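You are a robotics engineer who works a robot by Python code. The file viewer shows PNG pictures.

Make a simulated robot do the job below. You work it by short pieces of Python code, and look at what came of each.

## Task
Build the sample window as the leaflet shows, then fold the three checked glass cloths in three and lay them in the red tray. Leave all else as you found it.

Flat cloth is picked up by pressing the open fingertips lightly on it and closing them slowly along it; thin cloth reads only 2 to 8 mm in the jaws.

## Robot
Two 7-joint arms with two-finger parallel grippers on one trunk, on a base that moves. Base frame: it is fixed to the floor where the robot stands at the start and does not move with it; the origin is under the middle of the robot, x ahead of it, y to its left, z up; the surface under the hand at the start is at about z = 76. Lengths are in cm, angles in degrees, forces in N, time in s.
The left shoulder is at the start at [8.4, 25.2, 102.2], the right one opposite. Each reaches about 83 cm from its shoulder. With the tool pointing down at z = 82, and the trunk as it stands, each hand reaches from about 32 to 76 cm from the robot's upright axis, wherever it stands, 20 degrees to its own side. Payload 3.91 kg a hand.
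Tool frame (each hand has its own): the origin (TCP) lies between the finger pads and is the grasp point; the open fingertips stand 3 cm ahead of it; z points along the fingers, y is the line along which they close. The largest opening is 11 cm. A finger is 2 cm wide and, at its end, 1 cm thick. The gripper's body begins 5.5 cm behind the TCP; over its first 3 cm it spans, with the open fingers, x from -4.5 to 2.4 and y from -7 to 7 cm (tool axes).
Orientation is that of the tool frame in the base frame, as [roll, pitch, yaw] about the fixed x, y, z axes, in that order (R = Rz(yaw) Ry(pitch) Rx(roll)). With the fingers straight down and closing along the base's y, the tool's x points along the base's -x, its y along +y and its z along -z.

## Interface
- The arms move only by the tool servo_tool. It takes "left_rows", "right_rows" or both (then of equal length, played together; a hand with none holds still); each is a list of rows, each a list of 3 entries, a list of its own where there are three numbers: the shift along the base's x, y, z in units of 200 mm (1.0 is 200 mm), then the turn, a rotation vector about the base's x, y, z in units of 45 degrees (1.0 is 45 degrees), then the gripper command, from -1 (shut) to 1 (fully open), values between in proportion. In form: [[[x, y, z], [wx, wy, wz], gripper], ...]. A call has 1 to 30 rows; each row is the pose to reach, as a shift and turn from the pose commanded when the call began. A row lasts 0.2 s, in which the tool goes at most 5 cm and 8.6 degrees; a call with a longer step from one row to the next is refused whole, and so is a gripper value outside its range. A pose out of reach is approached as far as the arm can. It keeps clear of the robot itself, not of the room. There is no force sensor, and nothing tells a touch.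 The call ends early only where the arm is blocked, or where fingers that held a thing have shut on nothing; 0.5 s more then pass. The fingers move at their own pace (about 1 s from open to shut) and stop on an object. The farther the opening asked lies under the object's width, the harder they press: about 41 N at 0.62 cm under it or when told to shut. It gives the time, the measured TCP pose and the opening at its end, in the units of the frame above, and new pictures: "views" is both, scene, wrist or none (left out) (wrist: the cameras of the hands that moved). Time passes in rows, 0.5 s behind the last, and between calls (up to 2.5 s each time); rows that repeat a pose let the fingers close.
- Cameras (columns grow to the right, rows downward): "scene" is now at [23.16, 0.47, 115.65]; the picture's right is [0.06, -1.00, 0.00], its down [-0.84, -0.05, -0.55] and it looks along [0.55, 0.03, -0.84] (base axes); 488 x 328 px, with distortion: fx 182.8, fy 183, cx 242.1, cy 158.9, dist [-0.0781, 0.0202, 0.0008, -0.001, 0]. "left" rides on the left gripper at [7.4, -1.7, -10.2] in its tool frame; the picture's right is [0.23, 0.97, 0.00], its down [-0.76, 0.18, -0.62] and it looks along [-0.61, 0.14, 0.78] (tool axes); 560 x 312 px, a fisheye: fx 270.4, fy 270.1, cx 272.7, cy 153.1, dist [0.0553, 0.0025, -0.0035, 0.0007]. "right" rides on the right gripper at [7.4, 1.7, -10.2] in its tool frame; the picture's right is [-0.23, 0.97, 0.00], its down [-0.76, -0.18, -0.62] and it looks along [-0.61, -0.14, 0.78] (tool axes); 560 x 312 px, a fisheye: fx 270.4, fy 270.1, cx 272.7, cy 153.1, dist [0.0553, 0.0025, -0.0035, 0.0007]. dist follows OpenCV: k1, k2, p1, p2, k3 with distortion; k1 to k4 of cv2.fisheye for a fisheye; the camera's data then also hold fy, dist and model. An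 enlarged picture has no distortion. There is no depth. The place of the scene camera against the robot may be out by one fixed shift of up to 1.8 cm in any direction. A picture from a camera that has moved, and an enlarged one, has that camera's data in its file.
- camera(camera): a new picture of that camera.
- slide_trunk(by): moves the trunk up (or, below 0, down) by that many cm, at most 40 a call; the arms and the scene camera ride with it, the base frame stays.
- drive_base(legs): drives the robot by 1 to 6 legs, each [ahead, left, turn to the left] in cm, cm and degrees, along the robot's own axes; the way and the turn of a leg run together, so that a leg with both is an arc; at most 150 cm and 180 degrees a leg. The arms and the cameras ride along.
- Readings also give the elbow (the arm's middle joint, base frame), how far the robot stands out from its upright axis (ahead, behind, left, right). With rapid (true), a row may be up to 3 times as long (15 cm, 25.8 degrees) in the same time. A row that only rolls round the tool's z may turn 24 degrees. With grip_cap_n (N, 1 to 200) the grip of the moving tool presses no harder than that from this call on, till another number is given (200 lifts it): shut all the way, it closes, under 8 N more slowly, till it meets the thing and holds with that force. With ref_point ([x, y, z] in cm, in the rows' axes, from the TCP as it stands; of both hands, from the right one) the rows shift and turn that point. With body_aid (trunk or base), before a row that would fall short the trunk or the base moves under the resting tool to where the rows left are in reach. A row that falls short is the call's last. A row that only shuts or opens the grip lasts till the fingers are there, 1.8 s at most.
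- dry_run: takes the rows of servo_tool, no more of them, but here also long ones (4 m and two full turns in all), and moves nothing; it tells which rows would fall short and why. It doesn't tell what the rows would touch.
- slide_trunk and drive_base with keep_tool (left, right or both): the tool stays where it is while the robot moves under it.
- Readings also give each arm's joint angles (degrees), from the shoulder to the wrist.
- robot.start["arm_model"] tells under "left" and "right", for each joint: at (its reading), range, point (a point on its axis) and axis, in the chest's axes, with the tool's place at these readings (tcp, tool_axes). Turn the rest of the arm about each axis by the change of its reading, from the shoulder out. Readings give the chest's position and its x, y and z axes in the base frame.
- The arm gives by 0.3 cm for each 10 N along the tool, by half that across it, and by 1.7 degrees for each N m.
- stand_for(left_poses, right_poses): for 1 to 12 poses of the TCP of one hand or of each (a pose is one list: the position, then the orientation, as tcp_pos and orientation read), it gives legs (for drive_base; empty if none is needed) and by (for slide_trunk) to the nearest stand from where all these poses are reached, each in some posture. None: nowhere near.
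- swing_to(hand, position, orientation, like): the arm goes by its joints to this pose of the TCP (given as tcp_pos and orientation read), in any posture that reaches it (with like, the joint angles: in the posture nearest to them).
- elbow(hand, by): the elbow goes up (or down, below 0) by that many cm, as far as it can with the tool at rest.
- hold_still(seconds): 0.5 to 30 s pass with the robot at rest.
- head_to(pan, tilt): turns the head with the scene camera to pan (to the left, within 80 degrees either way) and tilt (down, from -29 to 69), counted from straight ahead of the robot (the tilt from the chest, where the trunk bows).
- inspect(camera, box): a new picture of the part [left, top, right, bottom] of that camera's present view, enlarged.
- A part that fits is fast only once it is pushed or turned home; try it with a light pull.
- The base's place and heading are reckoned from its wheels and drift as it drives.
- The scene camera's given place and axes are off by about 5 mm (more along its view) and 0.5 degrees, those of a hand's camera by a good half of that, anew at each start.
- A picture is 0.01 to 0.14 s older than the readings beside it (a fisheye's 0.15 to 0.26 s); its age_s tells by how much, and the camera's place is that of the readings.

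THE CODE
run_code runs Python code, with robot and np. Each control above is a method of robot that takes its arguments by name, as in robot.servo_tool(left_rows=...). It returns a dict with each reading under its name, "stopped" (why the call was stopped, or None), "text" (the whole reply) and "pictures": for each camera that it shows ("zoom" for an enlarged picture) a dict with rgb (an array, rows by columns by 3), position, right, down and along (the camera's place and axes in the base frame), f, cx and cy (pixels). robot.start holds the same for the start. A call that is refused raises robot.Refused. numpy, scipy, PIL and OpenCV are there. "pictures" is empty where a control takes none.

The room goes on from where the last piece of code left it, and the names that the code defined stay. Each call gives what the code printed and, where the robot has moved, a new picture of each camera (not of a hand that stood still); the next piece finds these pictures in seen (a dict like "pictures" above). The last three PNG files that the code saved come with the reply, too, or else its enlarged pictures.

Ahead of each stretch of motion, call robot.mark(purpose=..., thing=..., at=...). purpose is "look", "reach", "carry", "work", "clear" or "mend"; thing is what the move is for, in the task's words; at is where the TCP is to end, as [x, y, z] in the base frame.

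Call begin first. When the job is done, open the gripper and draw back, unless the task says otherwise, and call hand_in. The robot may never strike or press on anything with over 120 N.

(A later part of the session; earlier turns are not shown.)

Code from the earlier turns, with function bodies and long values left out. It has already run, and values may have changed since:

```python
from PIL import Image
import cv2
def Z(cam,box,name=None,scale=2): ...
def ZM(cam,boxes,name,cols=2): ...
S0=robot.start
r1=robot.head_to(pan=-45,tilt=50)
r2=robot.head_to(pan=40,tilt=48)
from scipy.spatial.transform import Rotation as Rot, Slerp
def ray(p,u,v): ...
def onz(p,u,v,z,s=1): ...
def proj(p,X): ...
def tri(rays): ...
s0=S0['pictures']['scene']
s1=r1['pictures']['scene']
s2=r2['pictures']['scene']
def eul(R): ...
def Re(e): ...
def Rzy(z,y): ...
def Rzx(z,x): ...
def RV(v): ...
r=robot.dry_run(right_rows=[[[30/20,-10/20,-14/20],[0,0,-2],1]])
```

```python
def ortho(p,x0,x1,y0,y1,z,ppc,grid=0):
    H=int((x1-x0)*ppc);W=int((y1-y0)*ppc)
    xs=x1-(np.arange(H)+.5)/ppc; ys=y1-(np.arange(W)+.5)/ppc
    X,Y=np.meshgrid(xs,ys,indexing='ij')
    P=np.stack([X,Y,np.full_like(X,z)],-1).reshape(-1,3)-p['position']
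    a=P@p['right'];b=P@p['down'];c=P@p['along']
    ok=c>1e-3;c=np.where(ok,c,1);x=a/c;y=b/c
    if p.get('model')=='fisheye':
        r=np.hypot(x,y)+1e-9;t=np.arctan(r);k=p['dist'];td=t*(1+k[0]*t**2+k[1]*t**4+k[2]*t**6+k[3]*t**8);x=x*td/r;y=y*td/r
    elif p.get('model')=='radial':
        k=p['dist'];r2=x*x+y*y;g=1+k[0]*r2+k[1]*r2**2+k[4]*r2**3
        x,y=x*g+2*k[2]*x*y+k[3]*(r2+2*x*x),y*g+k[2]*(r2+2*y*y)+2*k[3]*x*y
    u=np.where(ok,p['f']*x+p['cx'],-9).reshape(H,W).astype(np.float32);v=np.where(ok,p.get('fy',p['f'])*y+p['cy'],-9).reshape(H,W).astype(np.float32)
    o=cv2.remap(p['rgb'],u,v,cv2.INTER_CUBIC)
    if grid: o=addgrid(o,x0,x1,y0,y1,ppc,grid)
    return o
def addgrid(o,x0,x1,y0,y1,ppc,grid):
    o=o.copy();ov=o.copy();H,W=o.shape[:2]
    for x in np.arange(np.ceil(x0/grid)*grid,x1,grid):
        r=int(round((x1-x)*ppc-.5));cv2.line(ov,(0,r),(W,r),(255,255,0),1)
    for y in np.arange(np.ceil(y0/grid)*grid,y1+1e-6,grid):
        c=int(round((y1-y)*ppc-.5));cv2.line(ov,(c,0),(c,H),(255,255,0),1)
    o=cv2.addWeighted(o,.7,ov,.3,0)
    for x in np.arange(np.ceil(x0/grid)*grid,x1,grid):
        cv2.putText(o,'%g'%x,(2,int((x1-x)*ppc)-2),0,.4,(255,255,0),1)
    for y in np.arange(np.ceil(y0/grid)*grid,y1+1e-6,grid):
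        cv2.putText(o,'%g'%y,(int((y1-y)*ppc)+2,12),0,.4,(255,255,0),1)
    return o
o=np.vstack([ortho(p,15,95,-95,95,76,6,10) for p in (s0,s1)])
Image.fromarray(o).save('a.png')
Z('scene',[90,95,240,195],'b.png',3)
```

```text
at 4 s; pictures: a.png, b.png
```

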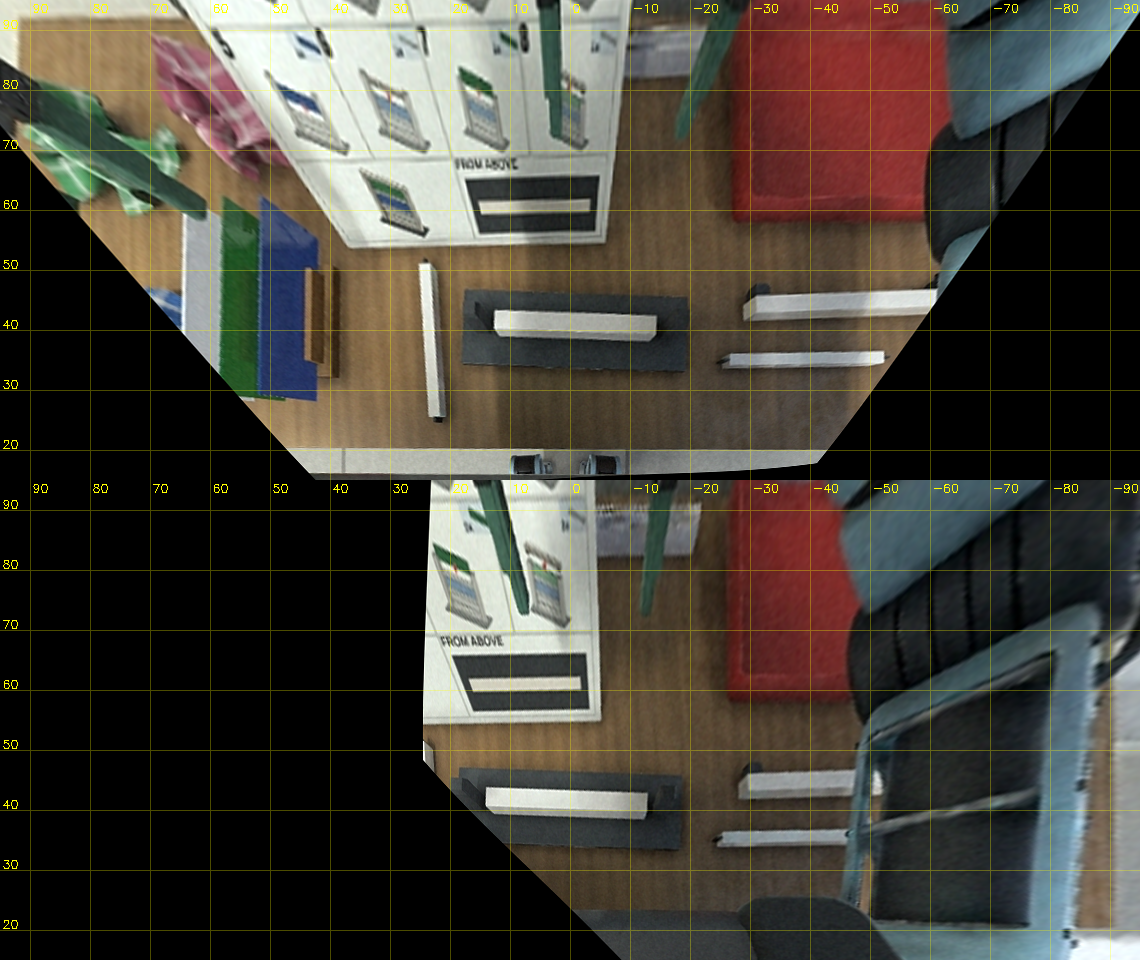

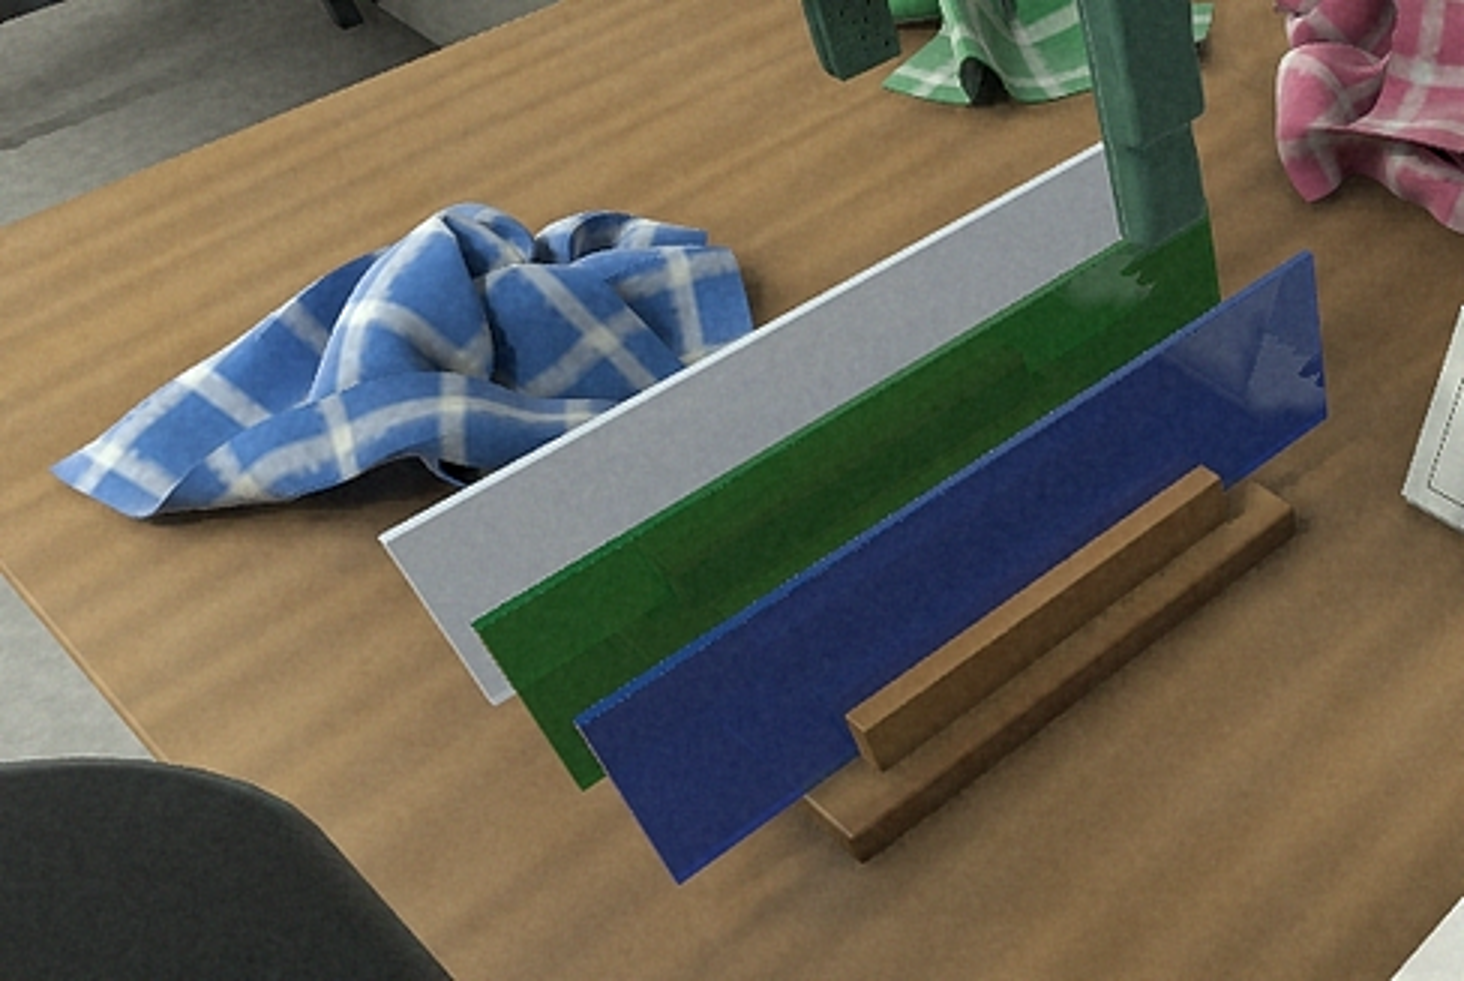

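```python
from scipy.interpolate import CubicSpline, PchipInterpolator
from scipy.ndimage import gaussian_filter1d
from scipy.optimize import least_squares
ST={'r':r2}
CMD={}
def meas(h,r=None):
    r=r or ST['r']; return np.array(r[h+'_tcp_pos'],float),Re(r[h+'_orientation'])
def sync(hs=('left','right')):
    for h in hs:
        p,R=meas(h); CMD[h]=[p,R,CMD[h][2] if h in CMD else 1.0]
sync()
def G(w): return float(np.clip(w/11*2-1,-1,1))
def ang(A,B): return np.degrees(Rot.from_matrix(A@B.T).magnitude())
def show(r=None,hs=('left','right')):
    r=r or ST['r']
    if r.get('stopped'): print('STOPPED',r['stopped'])
    for h in hs:
        p,R=meas(h,r)
        print(h,p,np.array(r[h+'_orientation']),'w',r[h+'_width'],'err',p-CMD[h][0],np.degrees(Rot.from_matrix(R@CMD[h][1].T).as_rotvec()),'q',r[h+'_joint angles'],'elb',r[h+'_elbow'])
def path(start,wps,v=4.0,w=7.5,blend=3.0,acc=2.0):
    """start/wps: (p,R,g[,speed factor]); None keeps. Returns list of (p,R,g) rows, corners rounded."""
    P=[np.array(start[0],float)];Rs=[start[1]];Gs=[start[2]];sp=[]
    for wp in wps:
        P.append(P[-1] if wp[0] is None else np.array(wp[0],float))
        Rs.append(Rs[-1] if wp[1] is None else wp[1]);Gs.append(Gs[-1] if len(wp)<3 or wp[2] is None else wp[2])
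        sp.append(wp[3] if len(wp)>3 else 1.)
    T=[0]
    for i in range(1,len(P)):
        T.append(T[-1]+max(np.linalg.norm(P[i]-P[i-1])/v/sp[i-1],ang(Rs[i],Rs[i-1])/w/sp[i-1],abs(Gs[i]-Gs[i-1])/0.5,1e-3))
    T=np.array(T);dt=0.05;pad=acc/2+0.5
    ts=np.arange(-pad,T[-1]+pad,dt);tc=np.clip(ts,0,T[-1])
    pp=np.stack([np.interp(tc,T,np.array(P)[:,k]) for k in range(3)],1)
    q=Slerp(T,Rot.from_matrix(np.array(Rs)))(tc).as_quat()
    for i in range(1,len(q)):
        if q[i]@q[i-1]<0:q[i]=-q[i]
    gg=np.interp(tc,T,Gs)
    from scipy.ndimage import uniform_filter1d as uf
    n=max(1,int(acc/dt))|1
    pp=uf(pp,n,axis=0,mode='nearest');q=uf(q,n,axis=0,mode='nearest');q/=np.linalg.norm(q,axis=1)[:,None]
    N=max(1,int(np.ceil(T[-1]+acc)))
    tt=np.linspace(-acc/2,T[-1]+acc/2,N+1)[1:]
    idx=np.clip(np.round((tt+pad)/dt).astype(int),0,len(ts)-1)
    out=[(pp[i],Rot.from_quat(q[i]).as_matrix(),float(gg[i])) for i in idx]
    out[-1]=(P[-1],Rs[-1],Gs[-1])
    return out
def torows(c,seq):
    return [[list(map(float,(p-c[0])/20)),list(map(float,np.degrees(Rot.from_matrix(R@c[1].T).as_rotvec())/45)),float(np.clip(g,-1,1))] for p,R,g in seq]
def play(left=None,right=None,views='none',quiet=False,**kw):
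    seqs={h:list(s) for h,s in (('left',left),('right',right)) if s}
    N=max(len(s) for s in seqs.values())
    for s in seqs.values(): s+= [s[-1]]*(N-len(s))
    nch=int(np.ceil(N/30));L=int(np.ceil(N/nch));i=0
    while i<N:
        j=min(N,i+L)
        # keep each call's turn under 170 degrees
        for k in range(i,j):
            if any(ang(s[k][1],CMD[h][1])>172 for h,s in seqs.items()): j=k;break
        a={h+'_rows':torows(CMD[h],s[i:j]) for h,s in seqs.items()}
        r=robot.servo_tool(views=views if j==N else 'none',**a,**kw);ST['r']=r
        for h,s in seqs.items(): CMD[h]=list(s[j-1])
        if r['stopped']:
            print(r['text']);sync(tuple(seqs));break
        i=j
    if not quiet: show(r,tuple(seqs))
    return r
def go(h,wps,v=4.0,w=7.5,acc=2.0,**kw):
    return play(**{h:path(CMD[h],wps,v,w,acc=acc)},**kw)
def go2(wl,wr,v=4.0,w=7.5,acc=2.0,**kw):
    return play(left=path(CMD['left'],wl,v,w,acc=acc) if wl else None,right=path(CMD['right'],wr,v,w,acc=acc) if wr else None,**kw)
def dry(h,wps,start=None):
    seq=path(CMD[h],wps,v=4,w=7.5)
    if len(seq)>30: seq=[seq[i] for i in np.linspace(0,len(seq)-1,30).round().astype(int)]
    print(robot.dry_run(**{h+'_rows':torows(CMD[h],seq)})['text'])
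AM=S0['arm_model']
def chest(r=None):
    r=r or ST['r'];return np.array(r['chest position'],float),np.array(r['chest axes'],float).T
def fk(h,q,ch=None):
    m=AM[h];c,C=ch or chest();R=np.eye(3);t=np.zeros(3);pts=[]
    for i in range(7):
        a=np.array(m['axis'][i]);a=a/np.linalg.norm(a);p=np.array(m['point'][i]);pts.append(c+C@(R@p+t))
        Ri=Rot.from_rotvec(a*np.radians(q[i]-m['at'][i])).as_matrix()
        t=t+R@(p-Ri@p);R=R@Ri
    return c+C@(R@np.array(m['tcp'])+t),C@R@np.array(m['tool_axes']).T,np.array(pts)
def ik(h,p,R,q0=None,ch=None,wq=0.002):
    m=AM[h];lo,hi=np.array(m['range']).T
    q0=np.clip(np.array(q0 if q0 is not None else ST['r'][h+'_joint angles'],float),lo+.1,hi-.1)
    def f(q):
        a,B,_=fk(h,q,ch);return np.r_[a-p,np.degrees(Rot.from_matrix(B@R.T).as_rotvec())*.3,wq*(q-q0)]
    s=least_squares(f,q0,bounds=(lo,hi),max_nfev=60)
    return s.x,float(np.linalg.norm(s.fun[:6]))
def iks(h,p,R,ch=None,n=12):
    lo,hi=np.array(AM[h]['range']).T;rng=np.random.default_rng(0);out=[]
    for k in range(n):
        q,e=ik(h,p,R,lo+(hi-lo)*(.15+.7*rng.random(7)),ch,wq=0.0005)
        if e<.1: out.append(q)
    return out
for h in ('left','right'):
    a,B,pts=fk(h,ST['r'][h+'_joint angles']);print(a,eul(B));print(pts)
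```

```text
[44.76 40.02 95.72] [179.97  -0.19 179.64]
[[  8.36  18.2  102.22]
 [  8.36  25.2  102.22]
 [ 11.6   34.63 101.67]
 [ 21.74  55.81 101.65]
 [ 30.37  52.36 106.04]
 [ 44.82  40.02 114.71]
 [ 44.8   40.02 109.21]]
[53.82 -5.75 94.73] [-179.82    0.13  179.77]
[[  8.36 -18.2  102.22]
 [  8.36 -25.2  102.22]
 [ 18.   -27.68 101.46]
 [ 41.27 -30.88 101.01]
 [ 47.21 -23.43 104.87]
 [ 53.78  -5.7  113.73]
 [ 53.79  -5.71 108.23]]
at 4 s; pictures: none, as the robot has not moved
```

```python
RD=Re([180,0,180])
def Rd(yaw=0,pitch=0): return RV([0,0,yaw])@RV([0,-pitch,0])@RD   # yaw to the left; pitch>0: fingers point ahead
robot.mark(purpose='look',thing='uprights of the window',at=[40,-58,103])
dry('right',[([40,-58,103],Rd(-30,-5),1)])
go('right',[([50,-20,100],Rd(-8,0),1),([40,-58,103],Rd(-30,-5),1)])
r3=robot.head_to(pan=-35,tilt=48);ST['r']=r3
Image.fromarray(r3['pictures']['scene']['rgb']).resize((1220,820),Image.BICUBIC).save('a.png')
```

```text
right hand would fall short: row 13, 14, 15, 16 (row 13: joint 1, 6 at its end (1 is at the shoulder); short by 0.8 cm and 0.0 degrees; another posture of the arm reaches the last pose; with body_aid the robot looks for a place from which the rows are in reach)
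right [ 42.47 -49.45 102.18] [179.7  -3.8 154.9] w 10.98 err [ 2.47  8.55 -0.82] [-0.29 -1.2   4.88] q [169.3, 77.3, -109.4, 96.7, 105.8, -115.3, 46.7] elb [16.21, -57.1, 108.6]
at 8 s; pictures: scene, right, a.png
```

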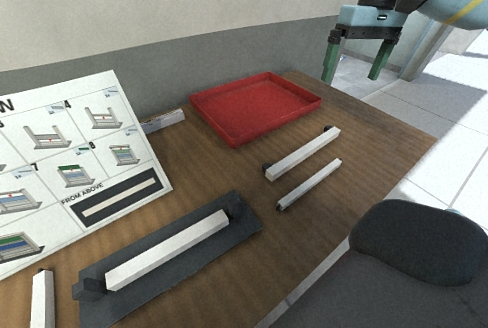

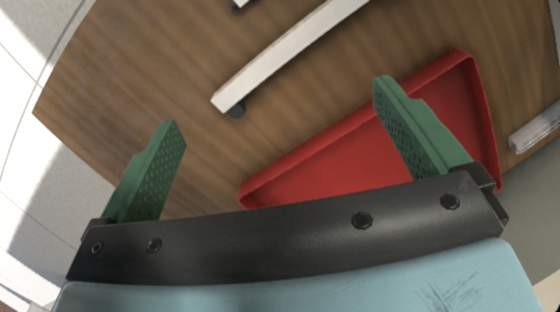

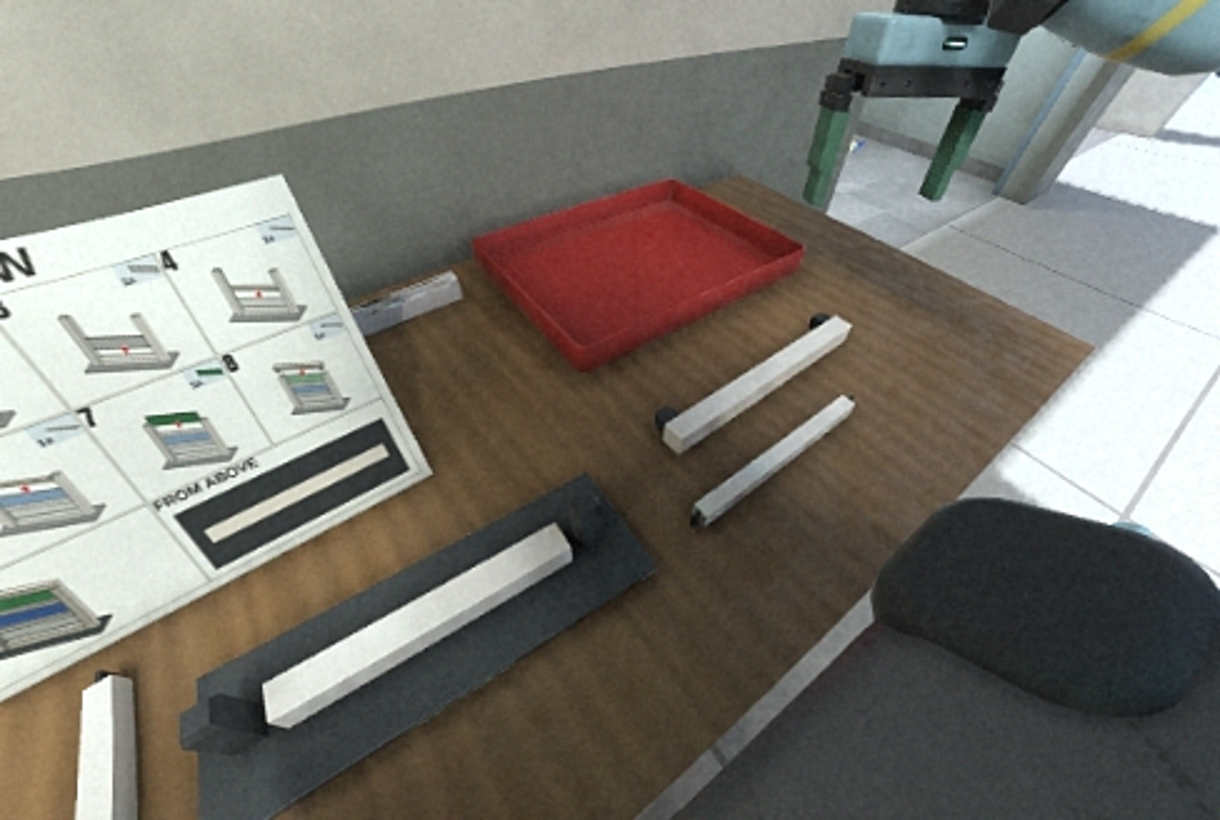

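```python
sync()
s3=r3['pictures']['scene'];h3=seen['right']
za=Z('right',[495,95,560,165],'a.png',2)
zb=Z('scene',[130,90,200,140],'b.png',2.5)
zc=Z('right',[190,0,400,130],'c.png',2)
print(za['rgb'].shape,zb['rgb'].shape)
```

```text
(560, 560, 3) (327, 488, 3)
at 8 s; pictures: a.png, b.png, c.png
```

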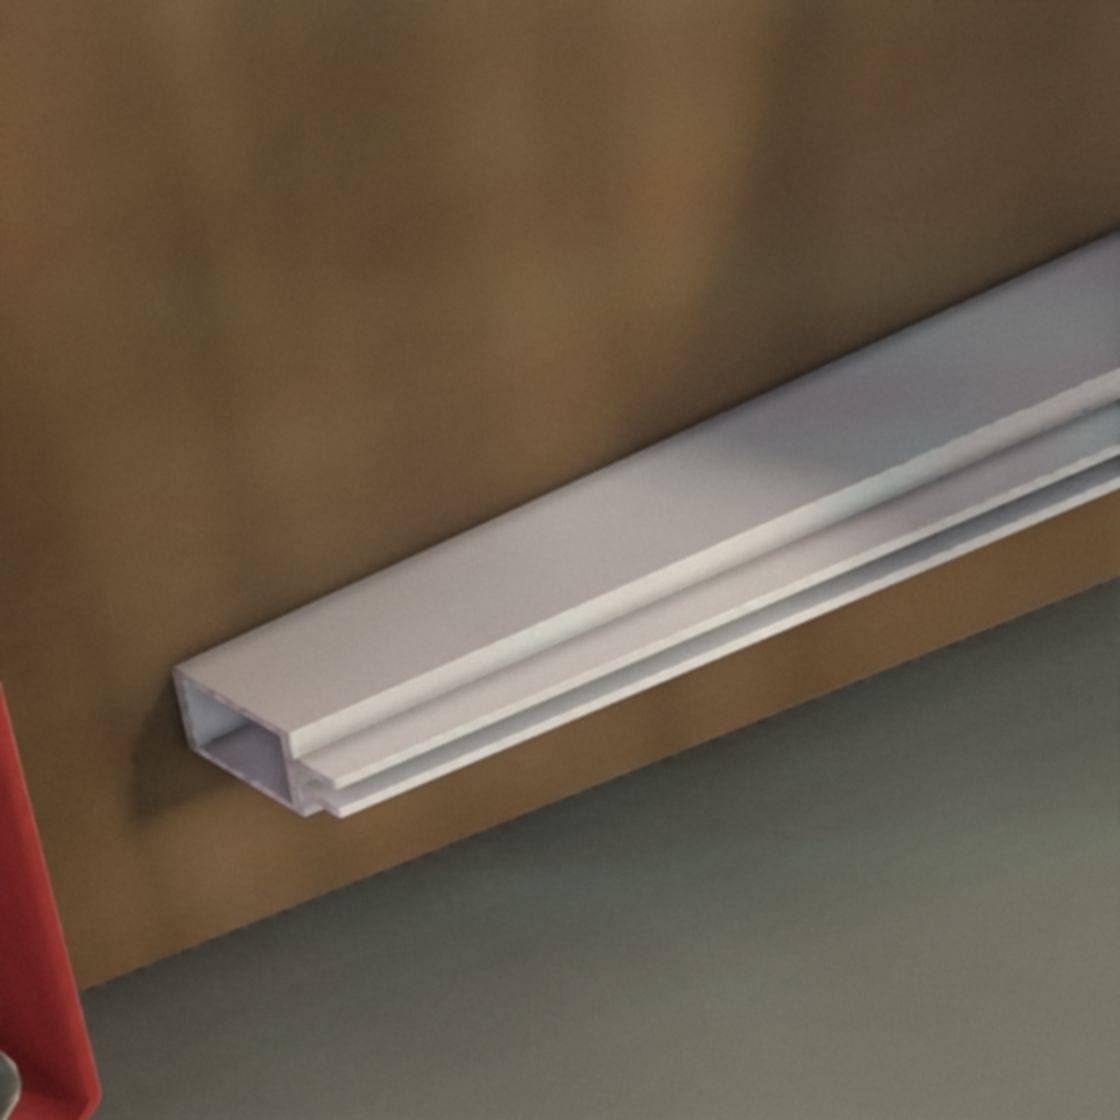

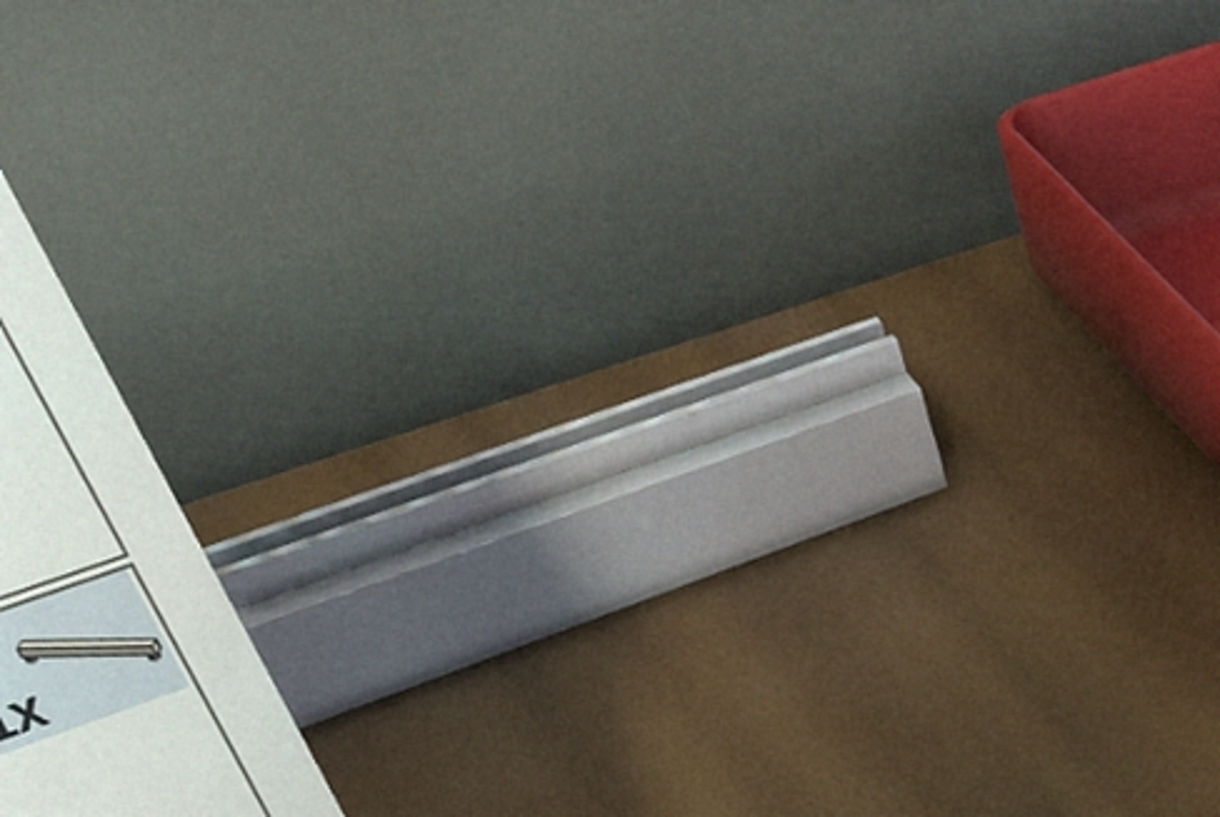

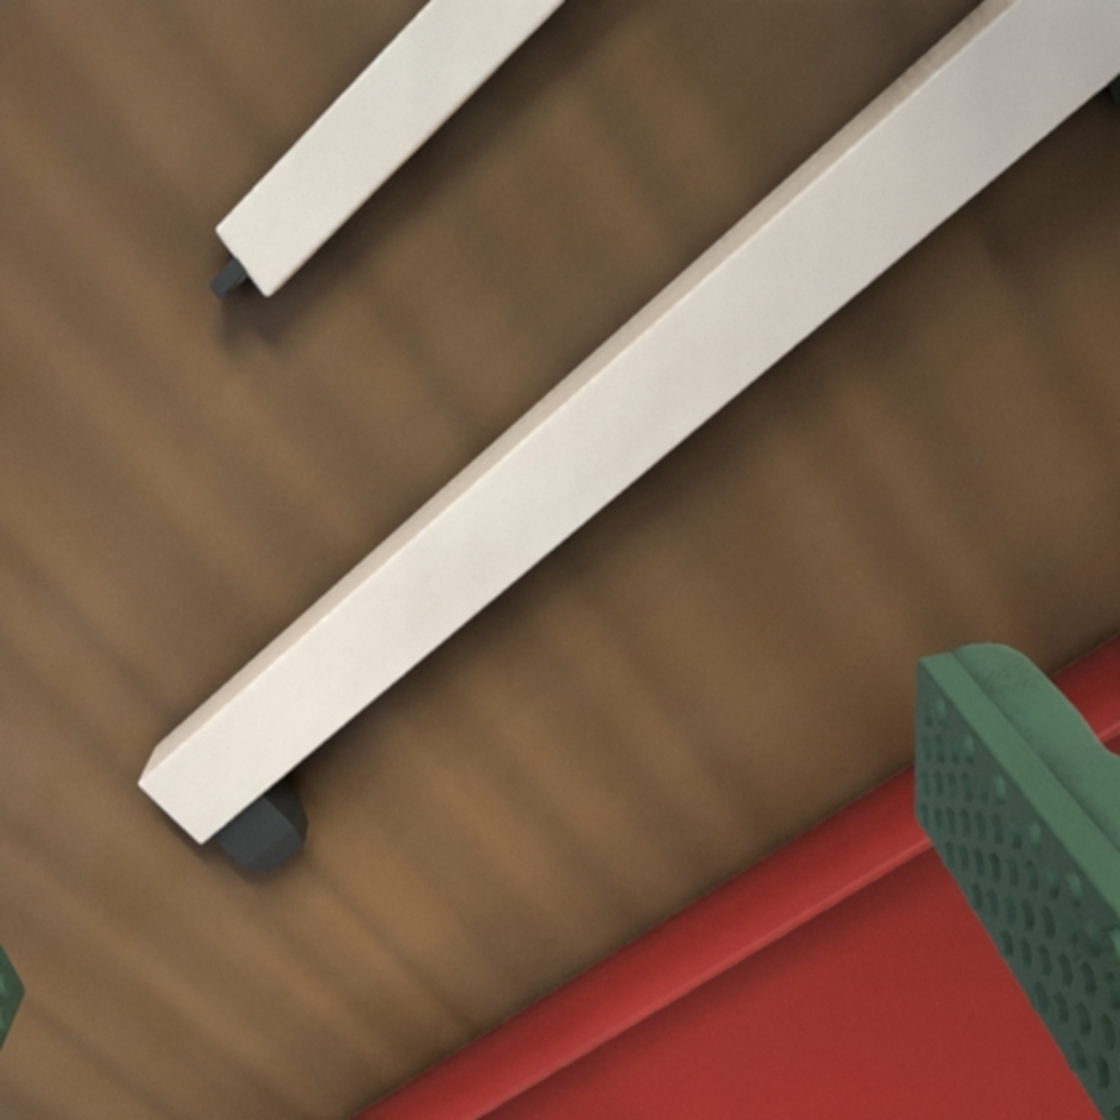

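```python
def rs(p,u,v,s=1): return ray(p,(u+.5)/s-.5,(v+.5)/s-.5)
for n,a,b in [('bot near',(173,668),(946,487)),('top near',(290,733),(920,387)),('rib near',(333,783),(895,337)),('rib far',(343,817),(879,318))]:
    print(n,tri([rs(za,*a,2),rs(zb,*b,2.5)]))
A=onz(za,173,668,76,2);B=onz(za,193,753,76,2);C=onz(za,1119,230,76,2);print(A,B,C)
def onplane(p,u,v,P0,n,s=1):
    o,d=rs(p,u,v,s);n=np.array(n,float);return o+d*((np.array(P0)-o)@n)/(d@n)
for uv in [(290,733),(305,816),(333,783),(343,817),(297,762),(327,810)]: print(onplane(za,*uv,A,[0,1,0],2))
zd=Z('scene',[60,180,270,325],'a.png',3)
ze=Z('scene',[205,180,275,235],'b.png',2.5)
zf=Z('scene',[60,260,130,315],'c.png',2.5)
```

```text
bot near (array([ 84.53, -21.  ,  74.5 ]), [0.12, 0.12])
top near (array([ 84.42, -21.03,  77.45]), [0.1, 0.1])
rib near (array([ 85.36, -21.01,  78.33]), [0.08, 0.08])
rib far (array([ 86.39, -21.01,  78.4 ]), [0.14, 0.14])
[ 82.86 -21.86  76.  ] [ 85.81 -21.78  76.  ] [82.44 -6.36 76.  ]
[ 82.81 -21.86  78.77]
[ 85.47 -21.86  78.84]
[ 83.69 -21.86  79.63]
[ 84.69 -21.86  79.76]
[ 83.69 -21.86  78.83]
[ 84.78 -21.86  79.4 ]
at 8 s; pictures: a.png, b.png, c.png
```

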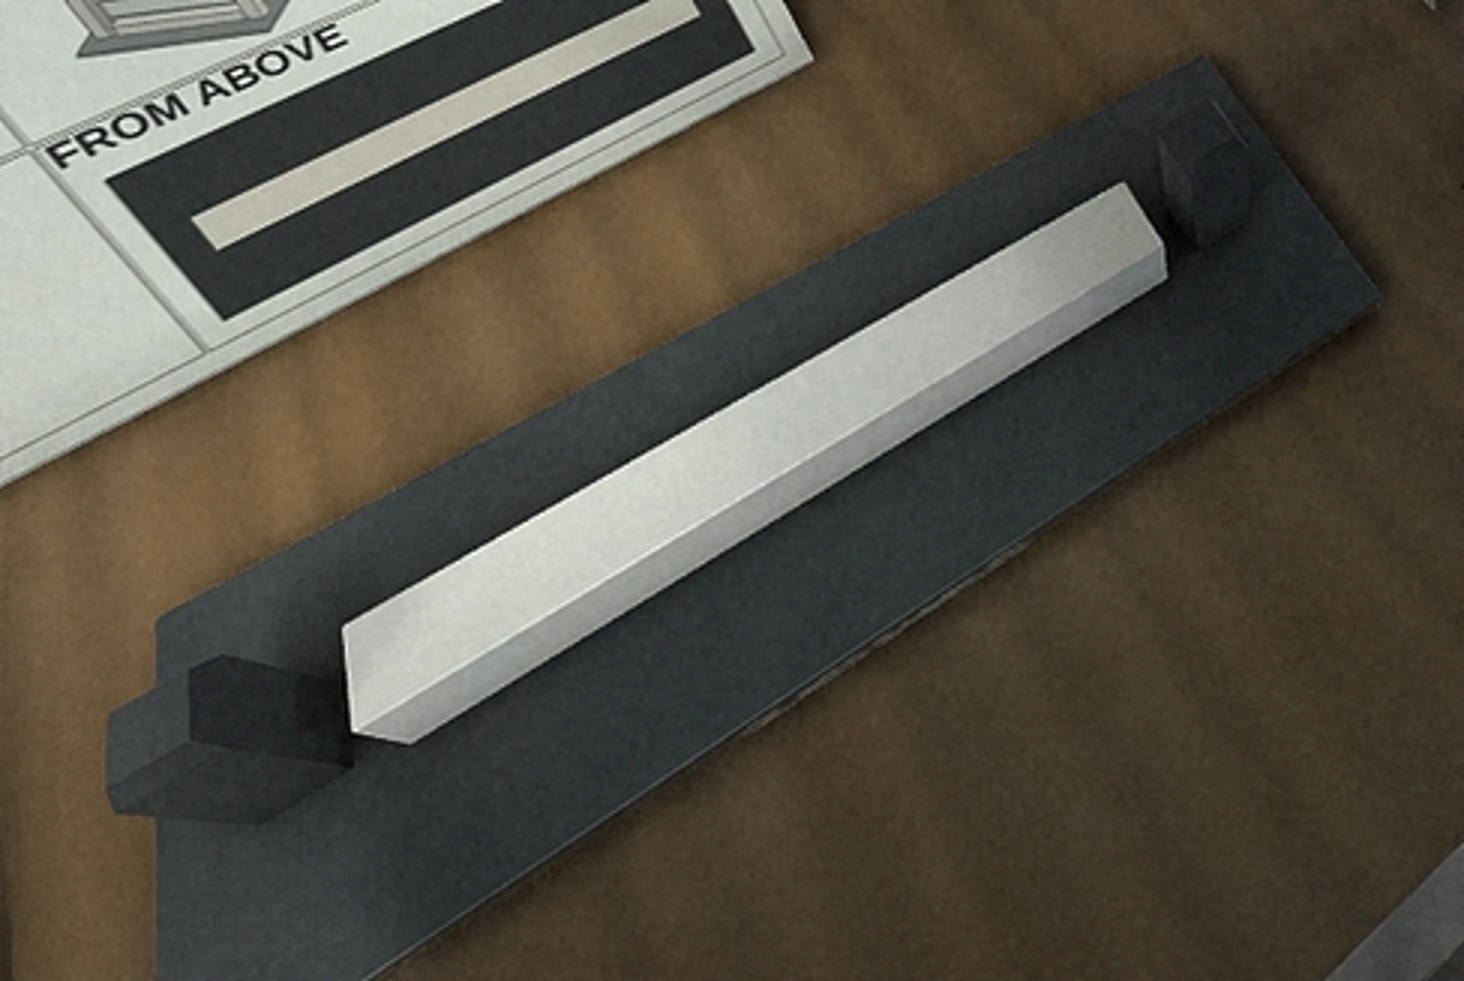

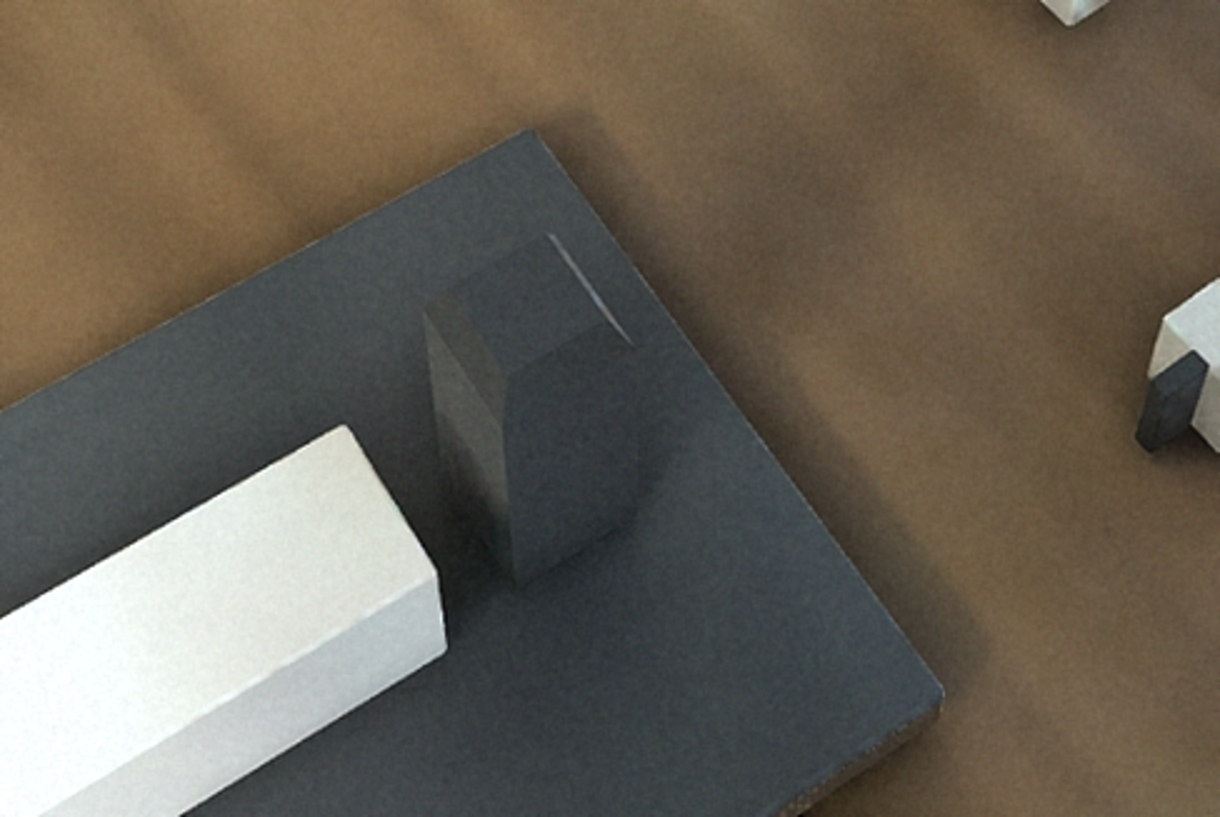

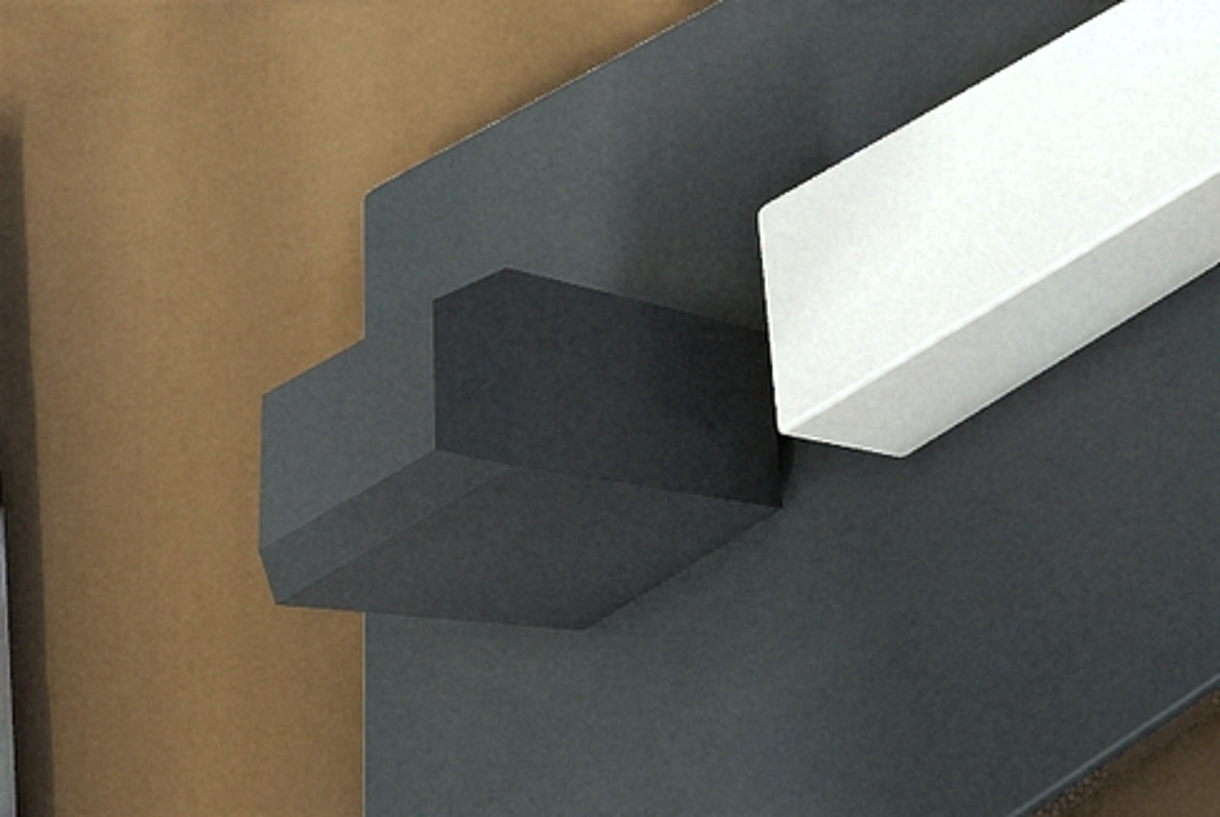

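```python
def Ry45(a,sgn=1):  # fingers lean a degrees toward +y (sgn=1) or -y, camera on the upper side
    z=[0,sgn*np.sin(np.radians(a)),-np.cos(np.radians(a))]
    return Rzx(z,[0,sgn*np.cos(np.radians(a)),np.sin(np.radians(a))])
c0,C0=chest()
def lst(h,p,R,ch=None,n=10):
    qs=iks(h,np.array(p,float),R,ch,n)
    if not qs: print('  none')
    for q in qs: print('  ',q.round(0),'elb',fk(h,q,ch)[2][3].round(0))
print('look');lst('right',[66,-26,99],Ry45(75))
for dx in (12,15,18):
    print('grasp',dx);lst('right',[84,-16,78.5],Ry45(45),(c0+[dx,0,0],C0))
dry('right',[([66,-26,99],Ry45(75),1)])
```

```text
look
   [117.  40. -67.  49. 148. -87. 101.] elb [ 35. -45. 100.]
   [ 102.   15.   11.   49. -100.  115.  -67.] elb [ 39. -34.  93.]
   [ 145.    4.  140.   49.  -80. -115.   60.] elb [ 40. -29. 112.]
   [-60. 139. 105.  49. 154. -85.  98.] elb [ 35. -45. 101.]
   [102.  25. -13.  49. -77. 104. -67.] elb [ 38. -39.  93.]
   [-41. 141.  59.  49.   9.  83. -97.] elb [ 35. -44. 107.]
   [107.  34. -38.  49. -55.  94. -72.] elb [ 36. -42.  96.]
   [115.  40. -63.  49. -35.  88. -78.] elb [ 36. -44.  99.]
   [ 103.   28.  -19.   49.  109. -101.  112.] elb [ 37. -40.  94.]
grasp 12
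  none
grasp 15
   [113.  25. -84.  44. 126. -72.  99.] elb [ 54. -36.  96.]
   [ 132.   -8.  147.   44.   82.   82. -122.] elb [ 57. -22. 104.]
   [ 118.  -17.   99.   44.  -53. -100.   62.] elb [ 56. -18.  98.]
   [  96.   14.  -28.   44. -104.   91.  -77.] elb [ 53. -32.  89.]
   [103.  21. -55.  44. -79.  81. -77.] elb [ 54. -35.  92.]
   [107.  24. -68.  44. -68.  77. -79.] elb [ 54. -36.  94.]
   [115.  25. -90.  44. -48.  70. -83.] elb [ 54. -37.  97.]
   [ 96.  14. -26.  44.  74. -92. 102.] elb [ 53. -32.  89.]
grasp 18
   [111.  32. -83.  59. 124. -67. 105.] elb [ 55. -40.  96.]
   [ 138.  -12.  147.   59.   84.   82. -131.] elb [ 59. -20. 107.]
   [ 106.  -23.   73.   59.  -31. -113.   65.] elb [ 57. -15.  93.]
   [ 92.  22. -35.  59. -95.  88. -69.] elb [ 54. -36.  87.]
   [ 99.  28. -56.  59. -78.  78. -70.] elb [ 55. -39.  91.]
   [106.  31. -73.  59. -64.  71. -73.] elb [ 55. -40.  94.]
   [111.  32. -83.  59. -56.  67. -75.] elb [ 55. -40.  96.]
   [ 90.  18. -27.  59.  78. -92. 110.] elb [ 54. -34.  86.]
every row is in reach
at 8 s; pictures: scene
```

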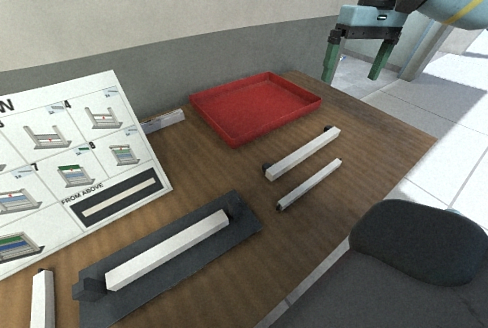

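```python
def play(left=None,right=None,views='none',quiet=False,**kw):
    seqs={h:list(s) for h,s in (('left',left),('right',right)) if s}
    N=max(len(s) for s in seqs.values())
    for s in seqs.values(): s+= [s[-1]]*(N-len(s))
    nch=int(np.ceil(N/30));L=int(np.ceil(N/nch));i=0
    while i<N:
        j=min(N,i+L)
        for k in range(i,j):
            if any(ang(s[k][1],CMD[h][1])>172 for h,s in seqs.items()): j=k;break
        a={h+'_rows':torows(CMD[h],s[i:j]) for h,s in seqs.items()}
        r=robot.servo_tool(views=views if j==N else 'none',**a,**kw);ST['r']=r
        for h,s in seqs.items(): CMD[h]=list(s[j-1])
        bad=[h for h in seqs if np.linalg.norm(meas(h)[0]-CMD[h][0])>2.0 or ang(meas(h)[1],CMD[h][1])>8]
        if r['stopped'] or bad or 'short' in r['text']:
            print('!!',r['text']);show(r,tuple(seqs));sync(tuple(seqs));ST['fail']=True;return r
        i=j
    ST['fail']=False
    if not quiet: show(r,tuple(seqs))
    return r
def dry(h,wps):
    seq=path(CMD[h],wps,v=4,w=7.5)
    if len(seq)>30: seq=[seq[i] for i in np.linspace(0,len(seq)-1,30).round().astype(int)]
    t=robot.dry_run(**{h+'_rows':torows(CMD[h],seq)})['text']
    ok=t.startswith('every row')
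    if not ok: print('DRY',t)
    return ok
def sgo(h,wps,**kw):
    assert dry(h,wps),'dry run failed'
    return go(h,wps,**kw)
robot.mark(purpose='reach',thing='upright behind the leaflet',at=[67,-25,99])
r=sgo('right',[([67,-25,99],Ry45(75),1)],views='wrist')
Image.fromarray(r['pictures']['right']['rgb']).resize((1400,780),Image.BICUBIC).save('a.png')
```

```text
right [ 66.98 -24.97  98.93] [179.9 -75.2  90.2] w 10.98 err [-0.02  0.03 -0.07] [ 0.2  -0.03  0.1 ] q [117.7, 37.5, -67.8, 45.0, 147.8, -87.3, 99.7] elb [36.41, -43.19, 100.01]
at 12 s; pictures: scene, right, a.png
```

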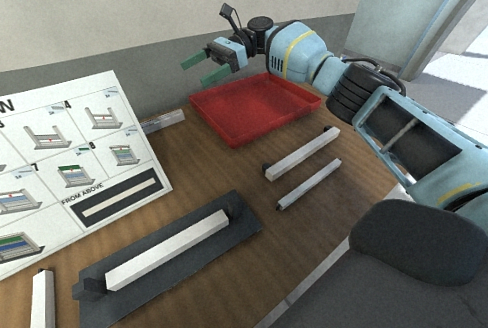

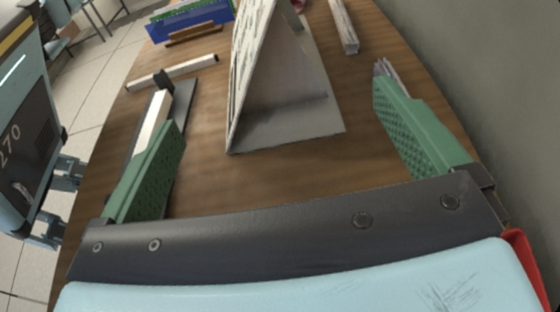

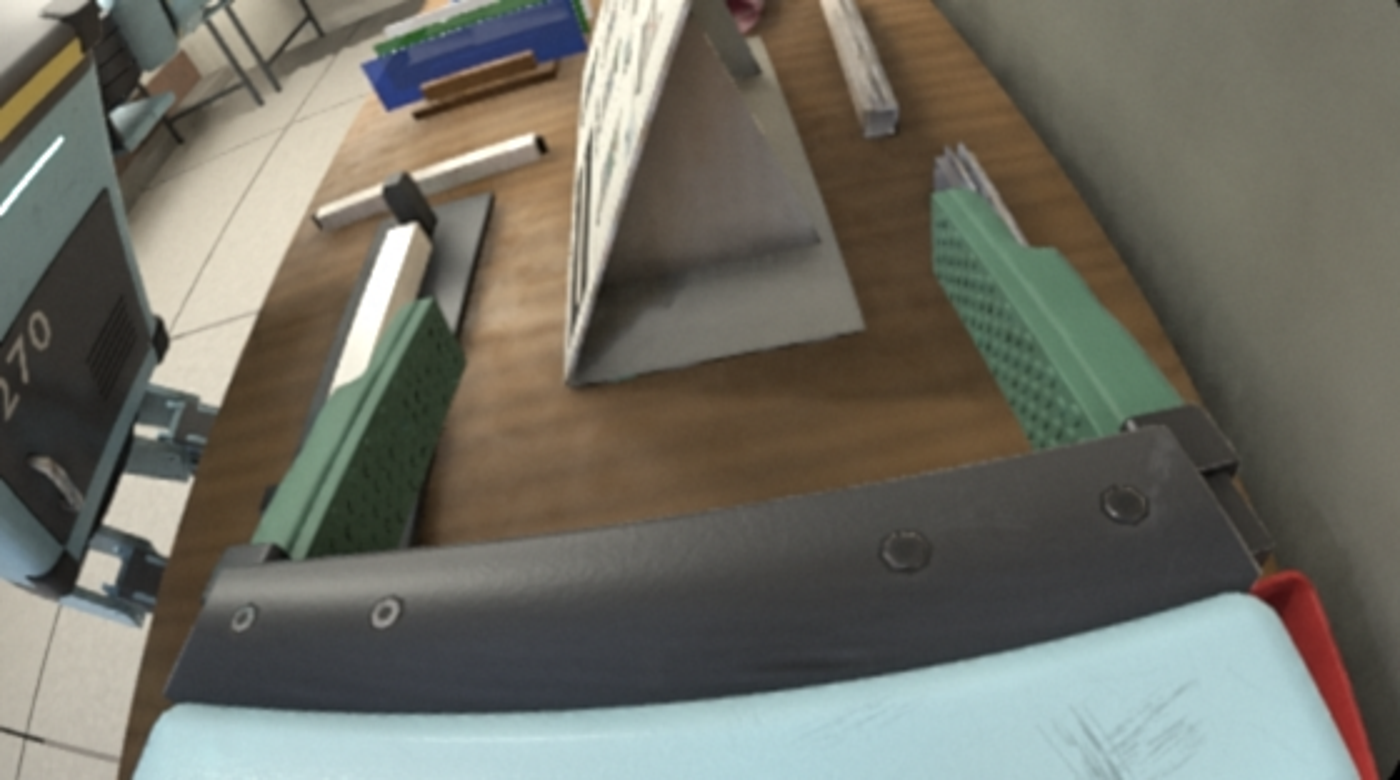

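```python
h4=r['pictures']['right']
za=Z('right',[310,0,400,90],'a.png',2)
zb=Z('right',[0,60,150,260],'b.png',2)
zc=Z('right',[215,0,360,160],'c.png',2)
for n,uv in dict(u2end=(880,137),u2far=(830,0),u1end=(950,165),standBR=(864,330),standFR=(570,386),standBL=(762,37),edge1=(365,100),edge2=(130,720),back1=(935,0),back2=(1190,370)).items(): print(n,onz(h4,*uv,76,2.5))
for uv in [(165,335),(75,590),(100,70),(125,460)]: print([onplane(h4,*uv,[0,y,0],[0,1,0],2.5) for y in (12,0,-12)])
```

```text
u2end [80.6  13.35 76.  ]
u2far [82.94 42.37 76.  ]
u1end [84.85  8.22 76.  ]
standBR [74.41 -6.42 76.  ]
standFR [55.4  -6.58 76.  ]
standBL [73.99 35.75 76.  ]
edge1 [21.51 49.79 76.  ]
edge2 [ 21.74 -28.66  76.  ]
back1 [94.07 38.24 76.  ]
back2 [ 93.43 -13.75  76.  ]
[array([ 4.89, 12.  , 75.31]), array([21.92,  0.  , 84.21]), array([ 38.95, -12.  ,  93.12])]
[array([-116.21,   12.  ,    8.16]), array([-66.87,   0.  ,  34.98]), array([-17.53, -12.  ,  61.8 ])]
[array([ 23.35,  12.  , 102.75]), array([ 35.46,   0.  , 104.33]), array([ 47.56, -12.  , 105.92])]
[array([-27.56,  12.  ,  55.71]), array([-1.87,  0.  , 69.84]), array([ 23.82, -12.  ,  83.98])]
at 12 s; pictures: a.png, b.png, c.png
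```

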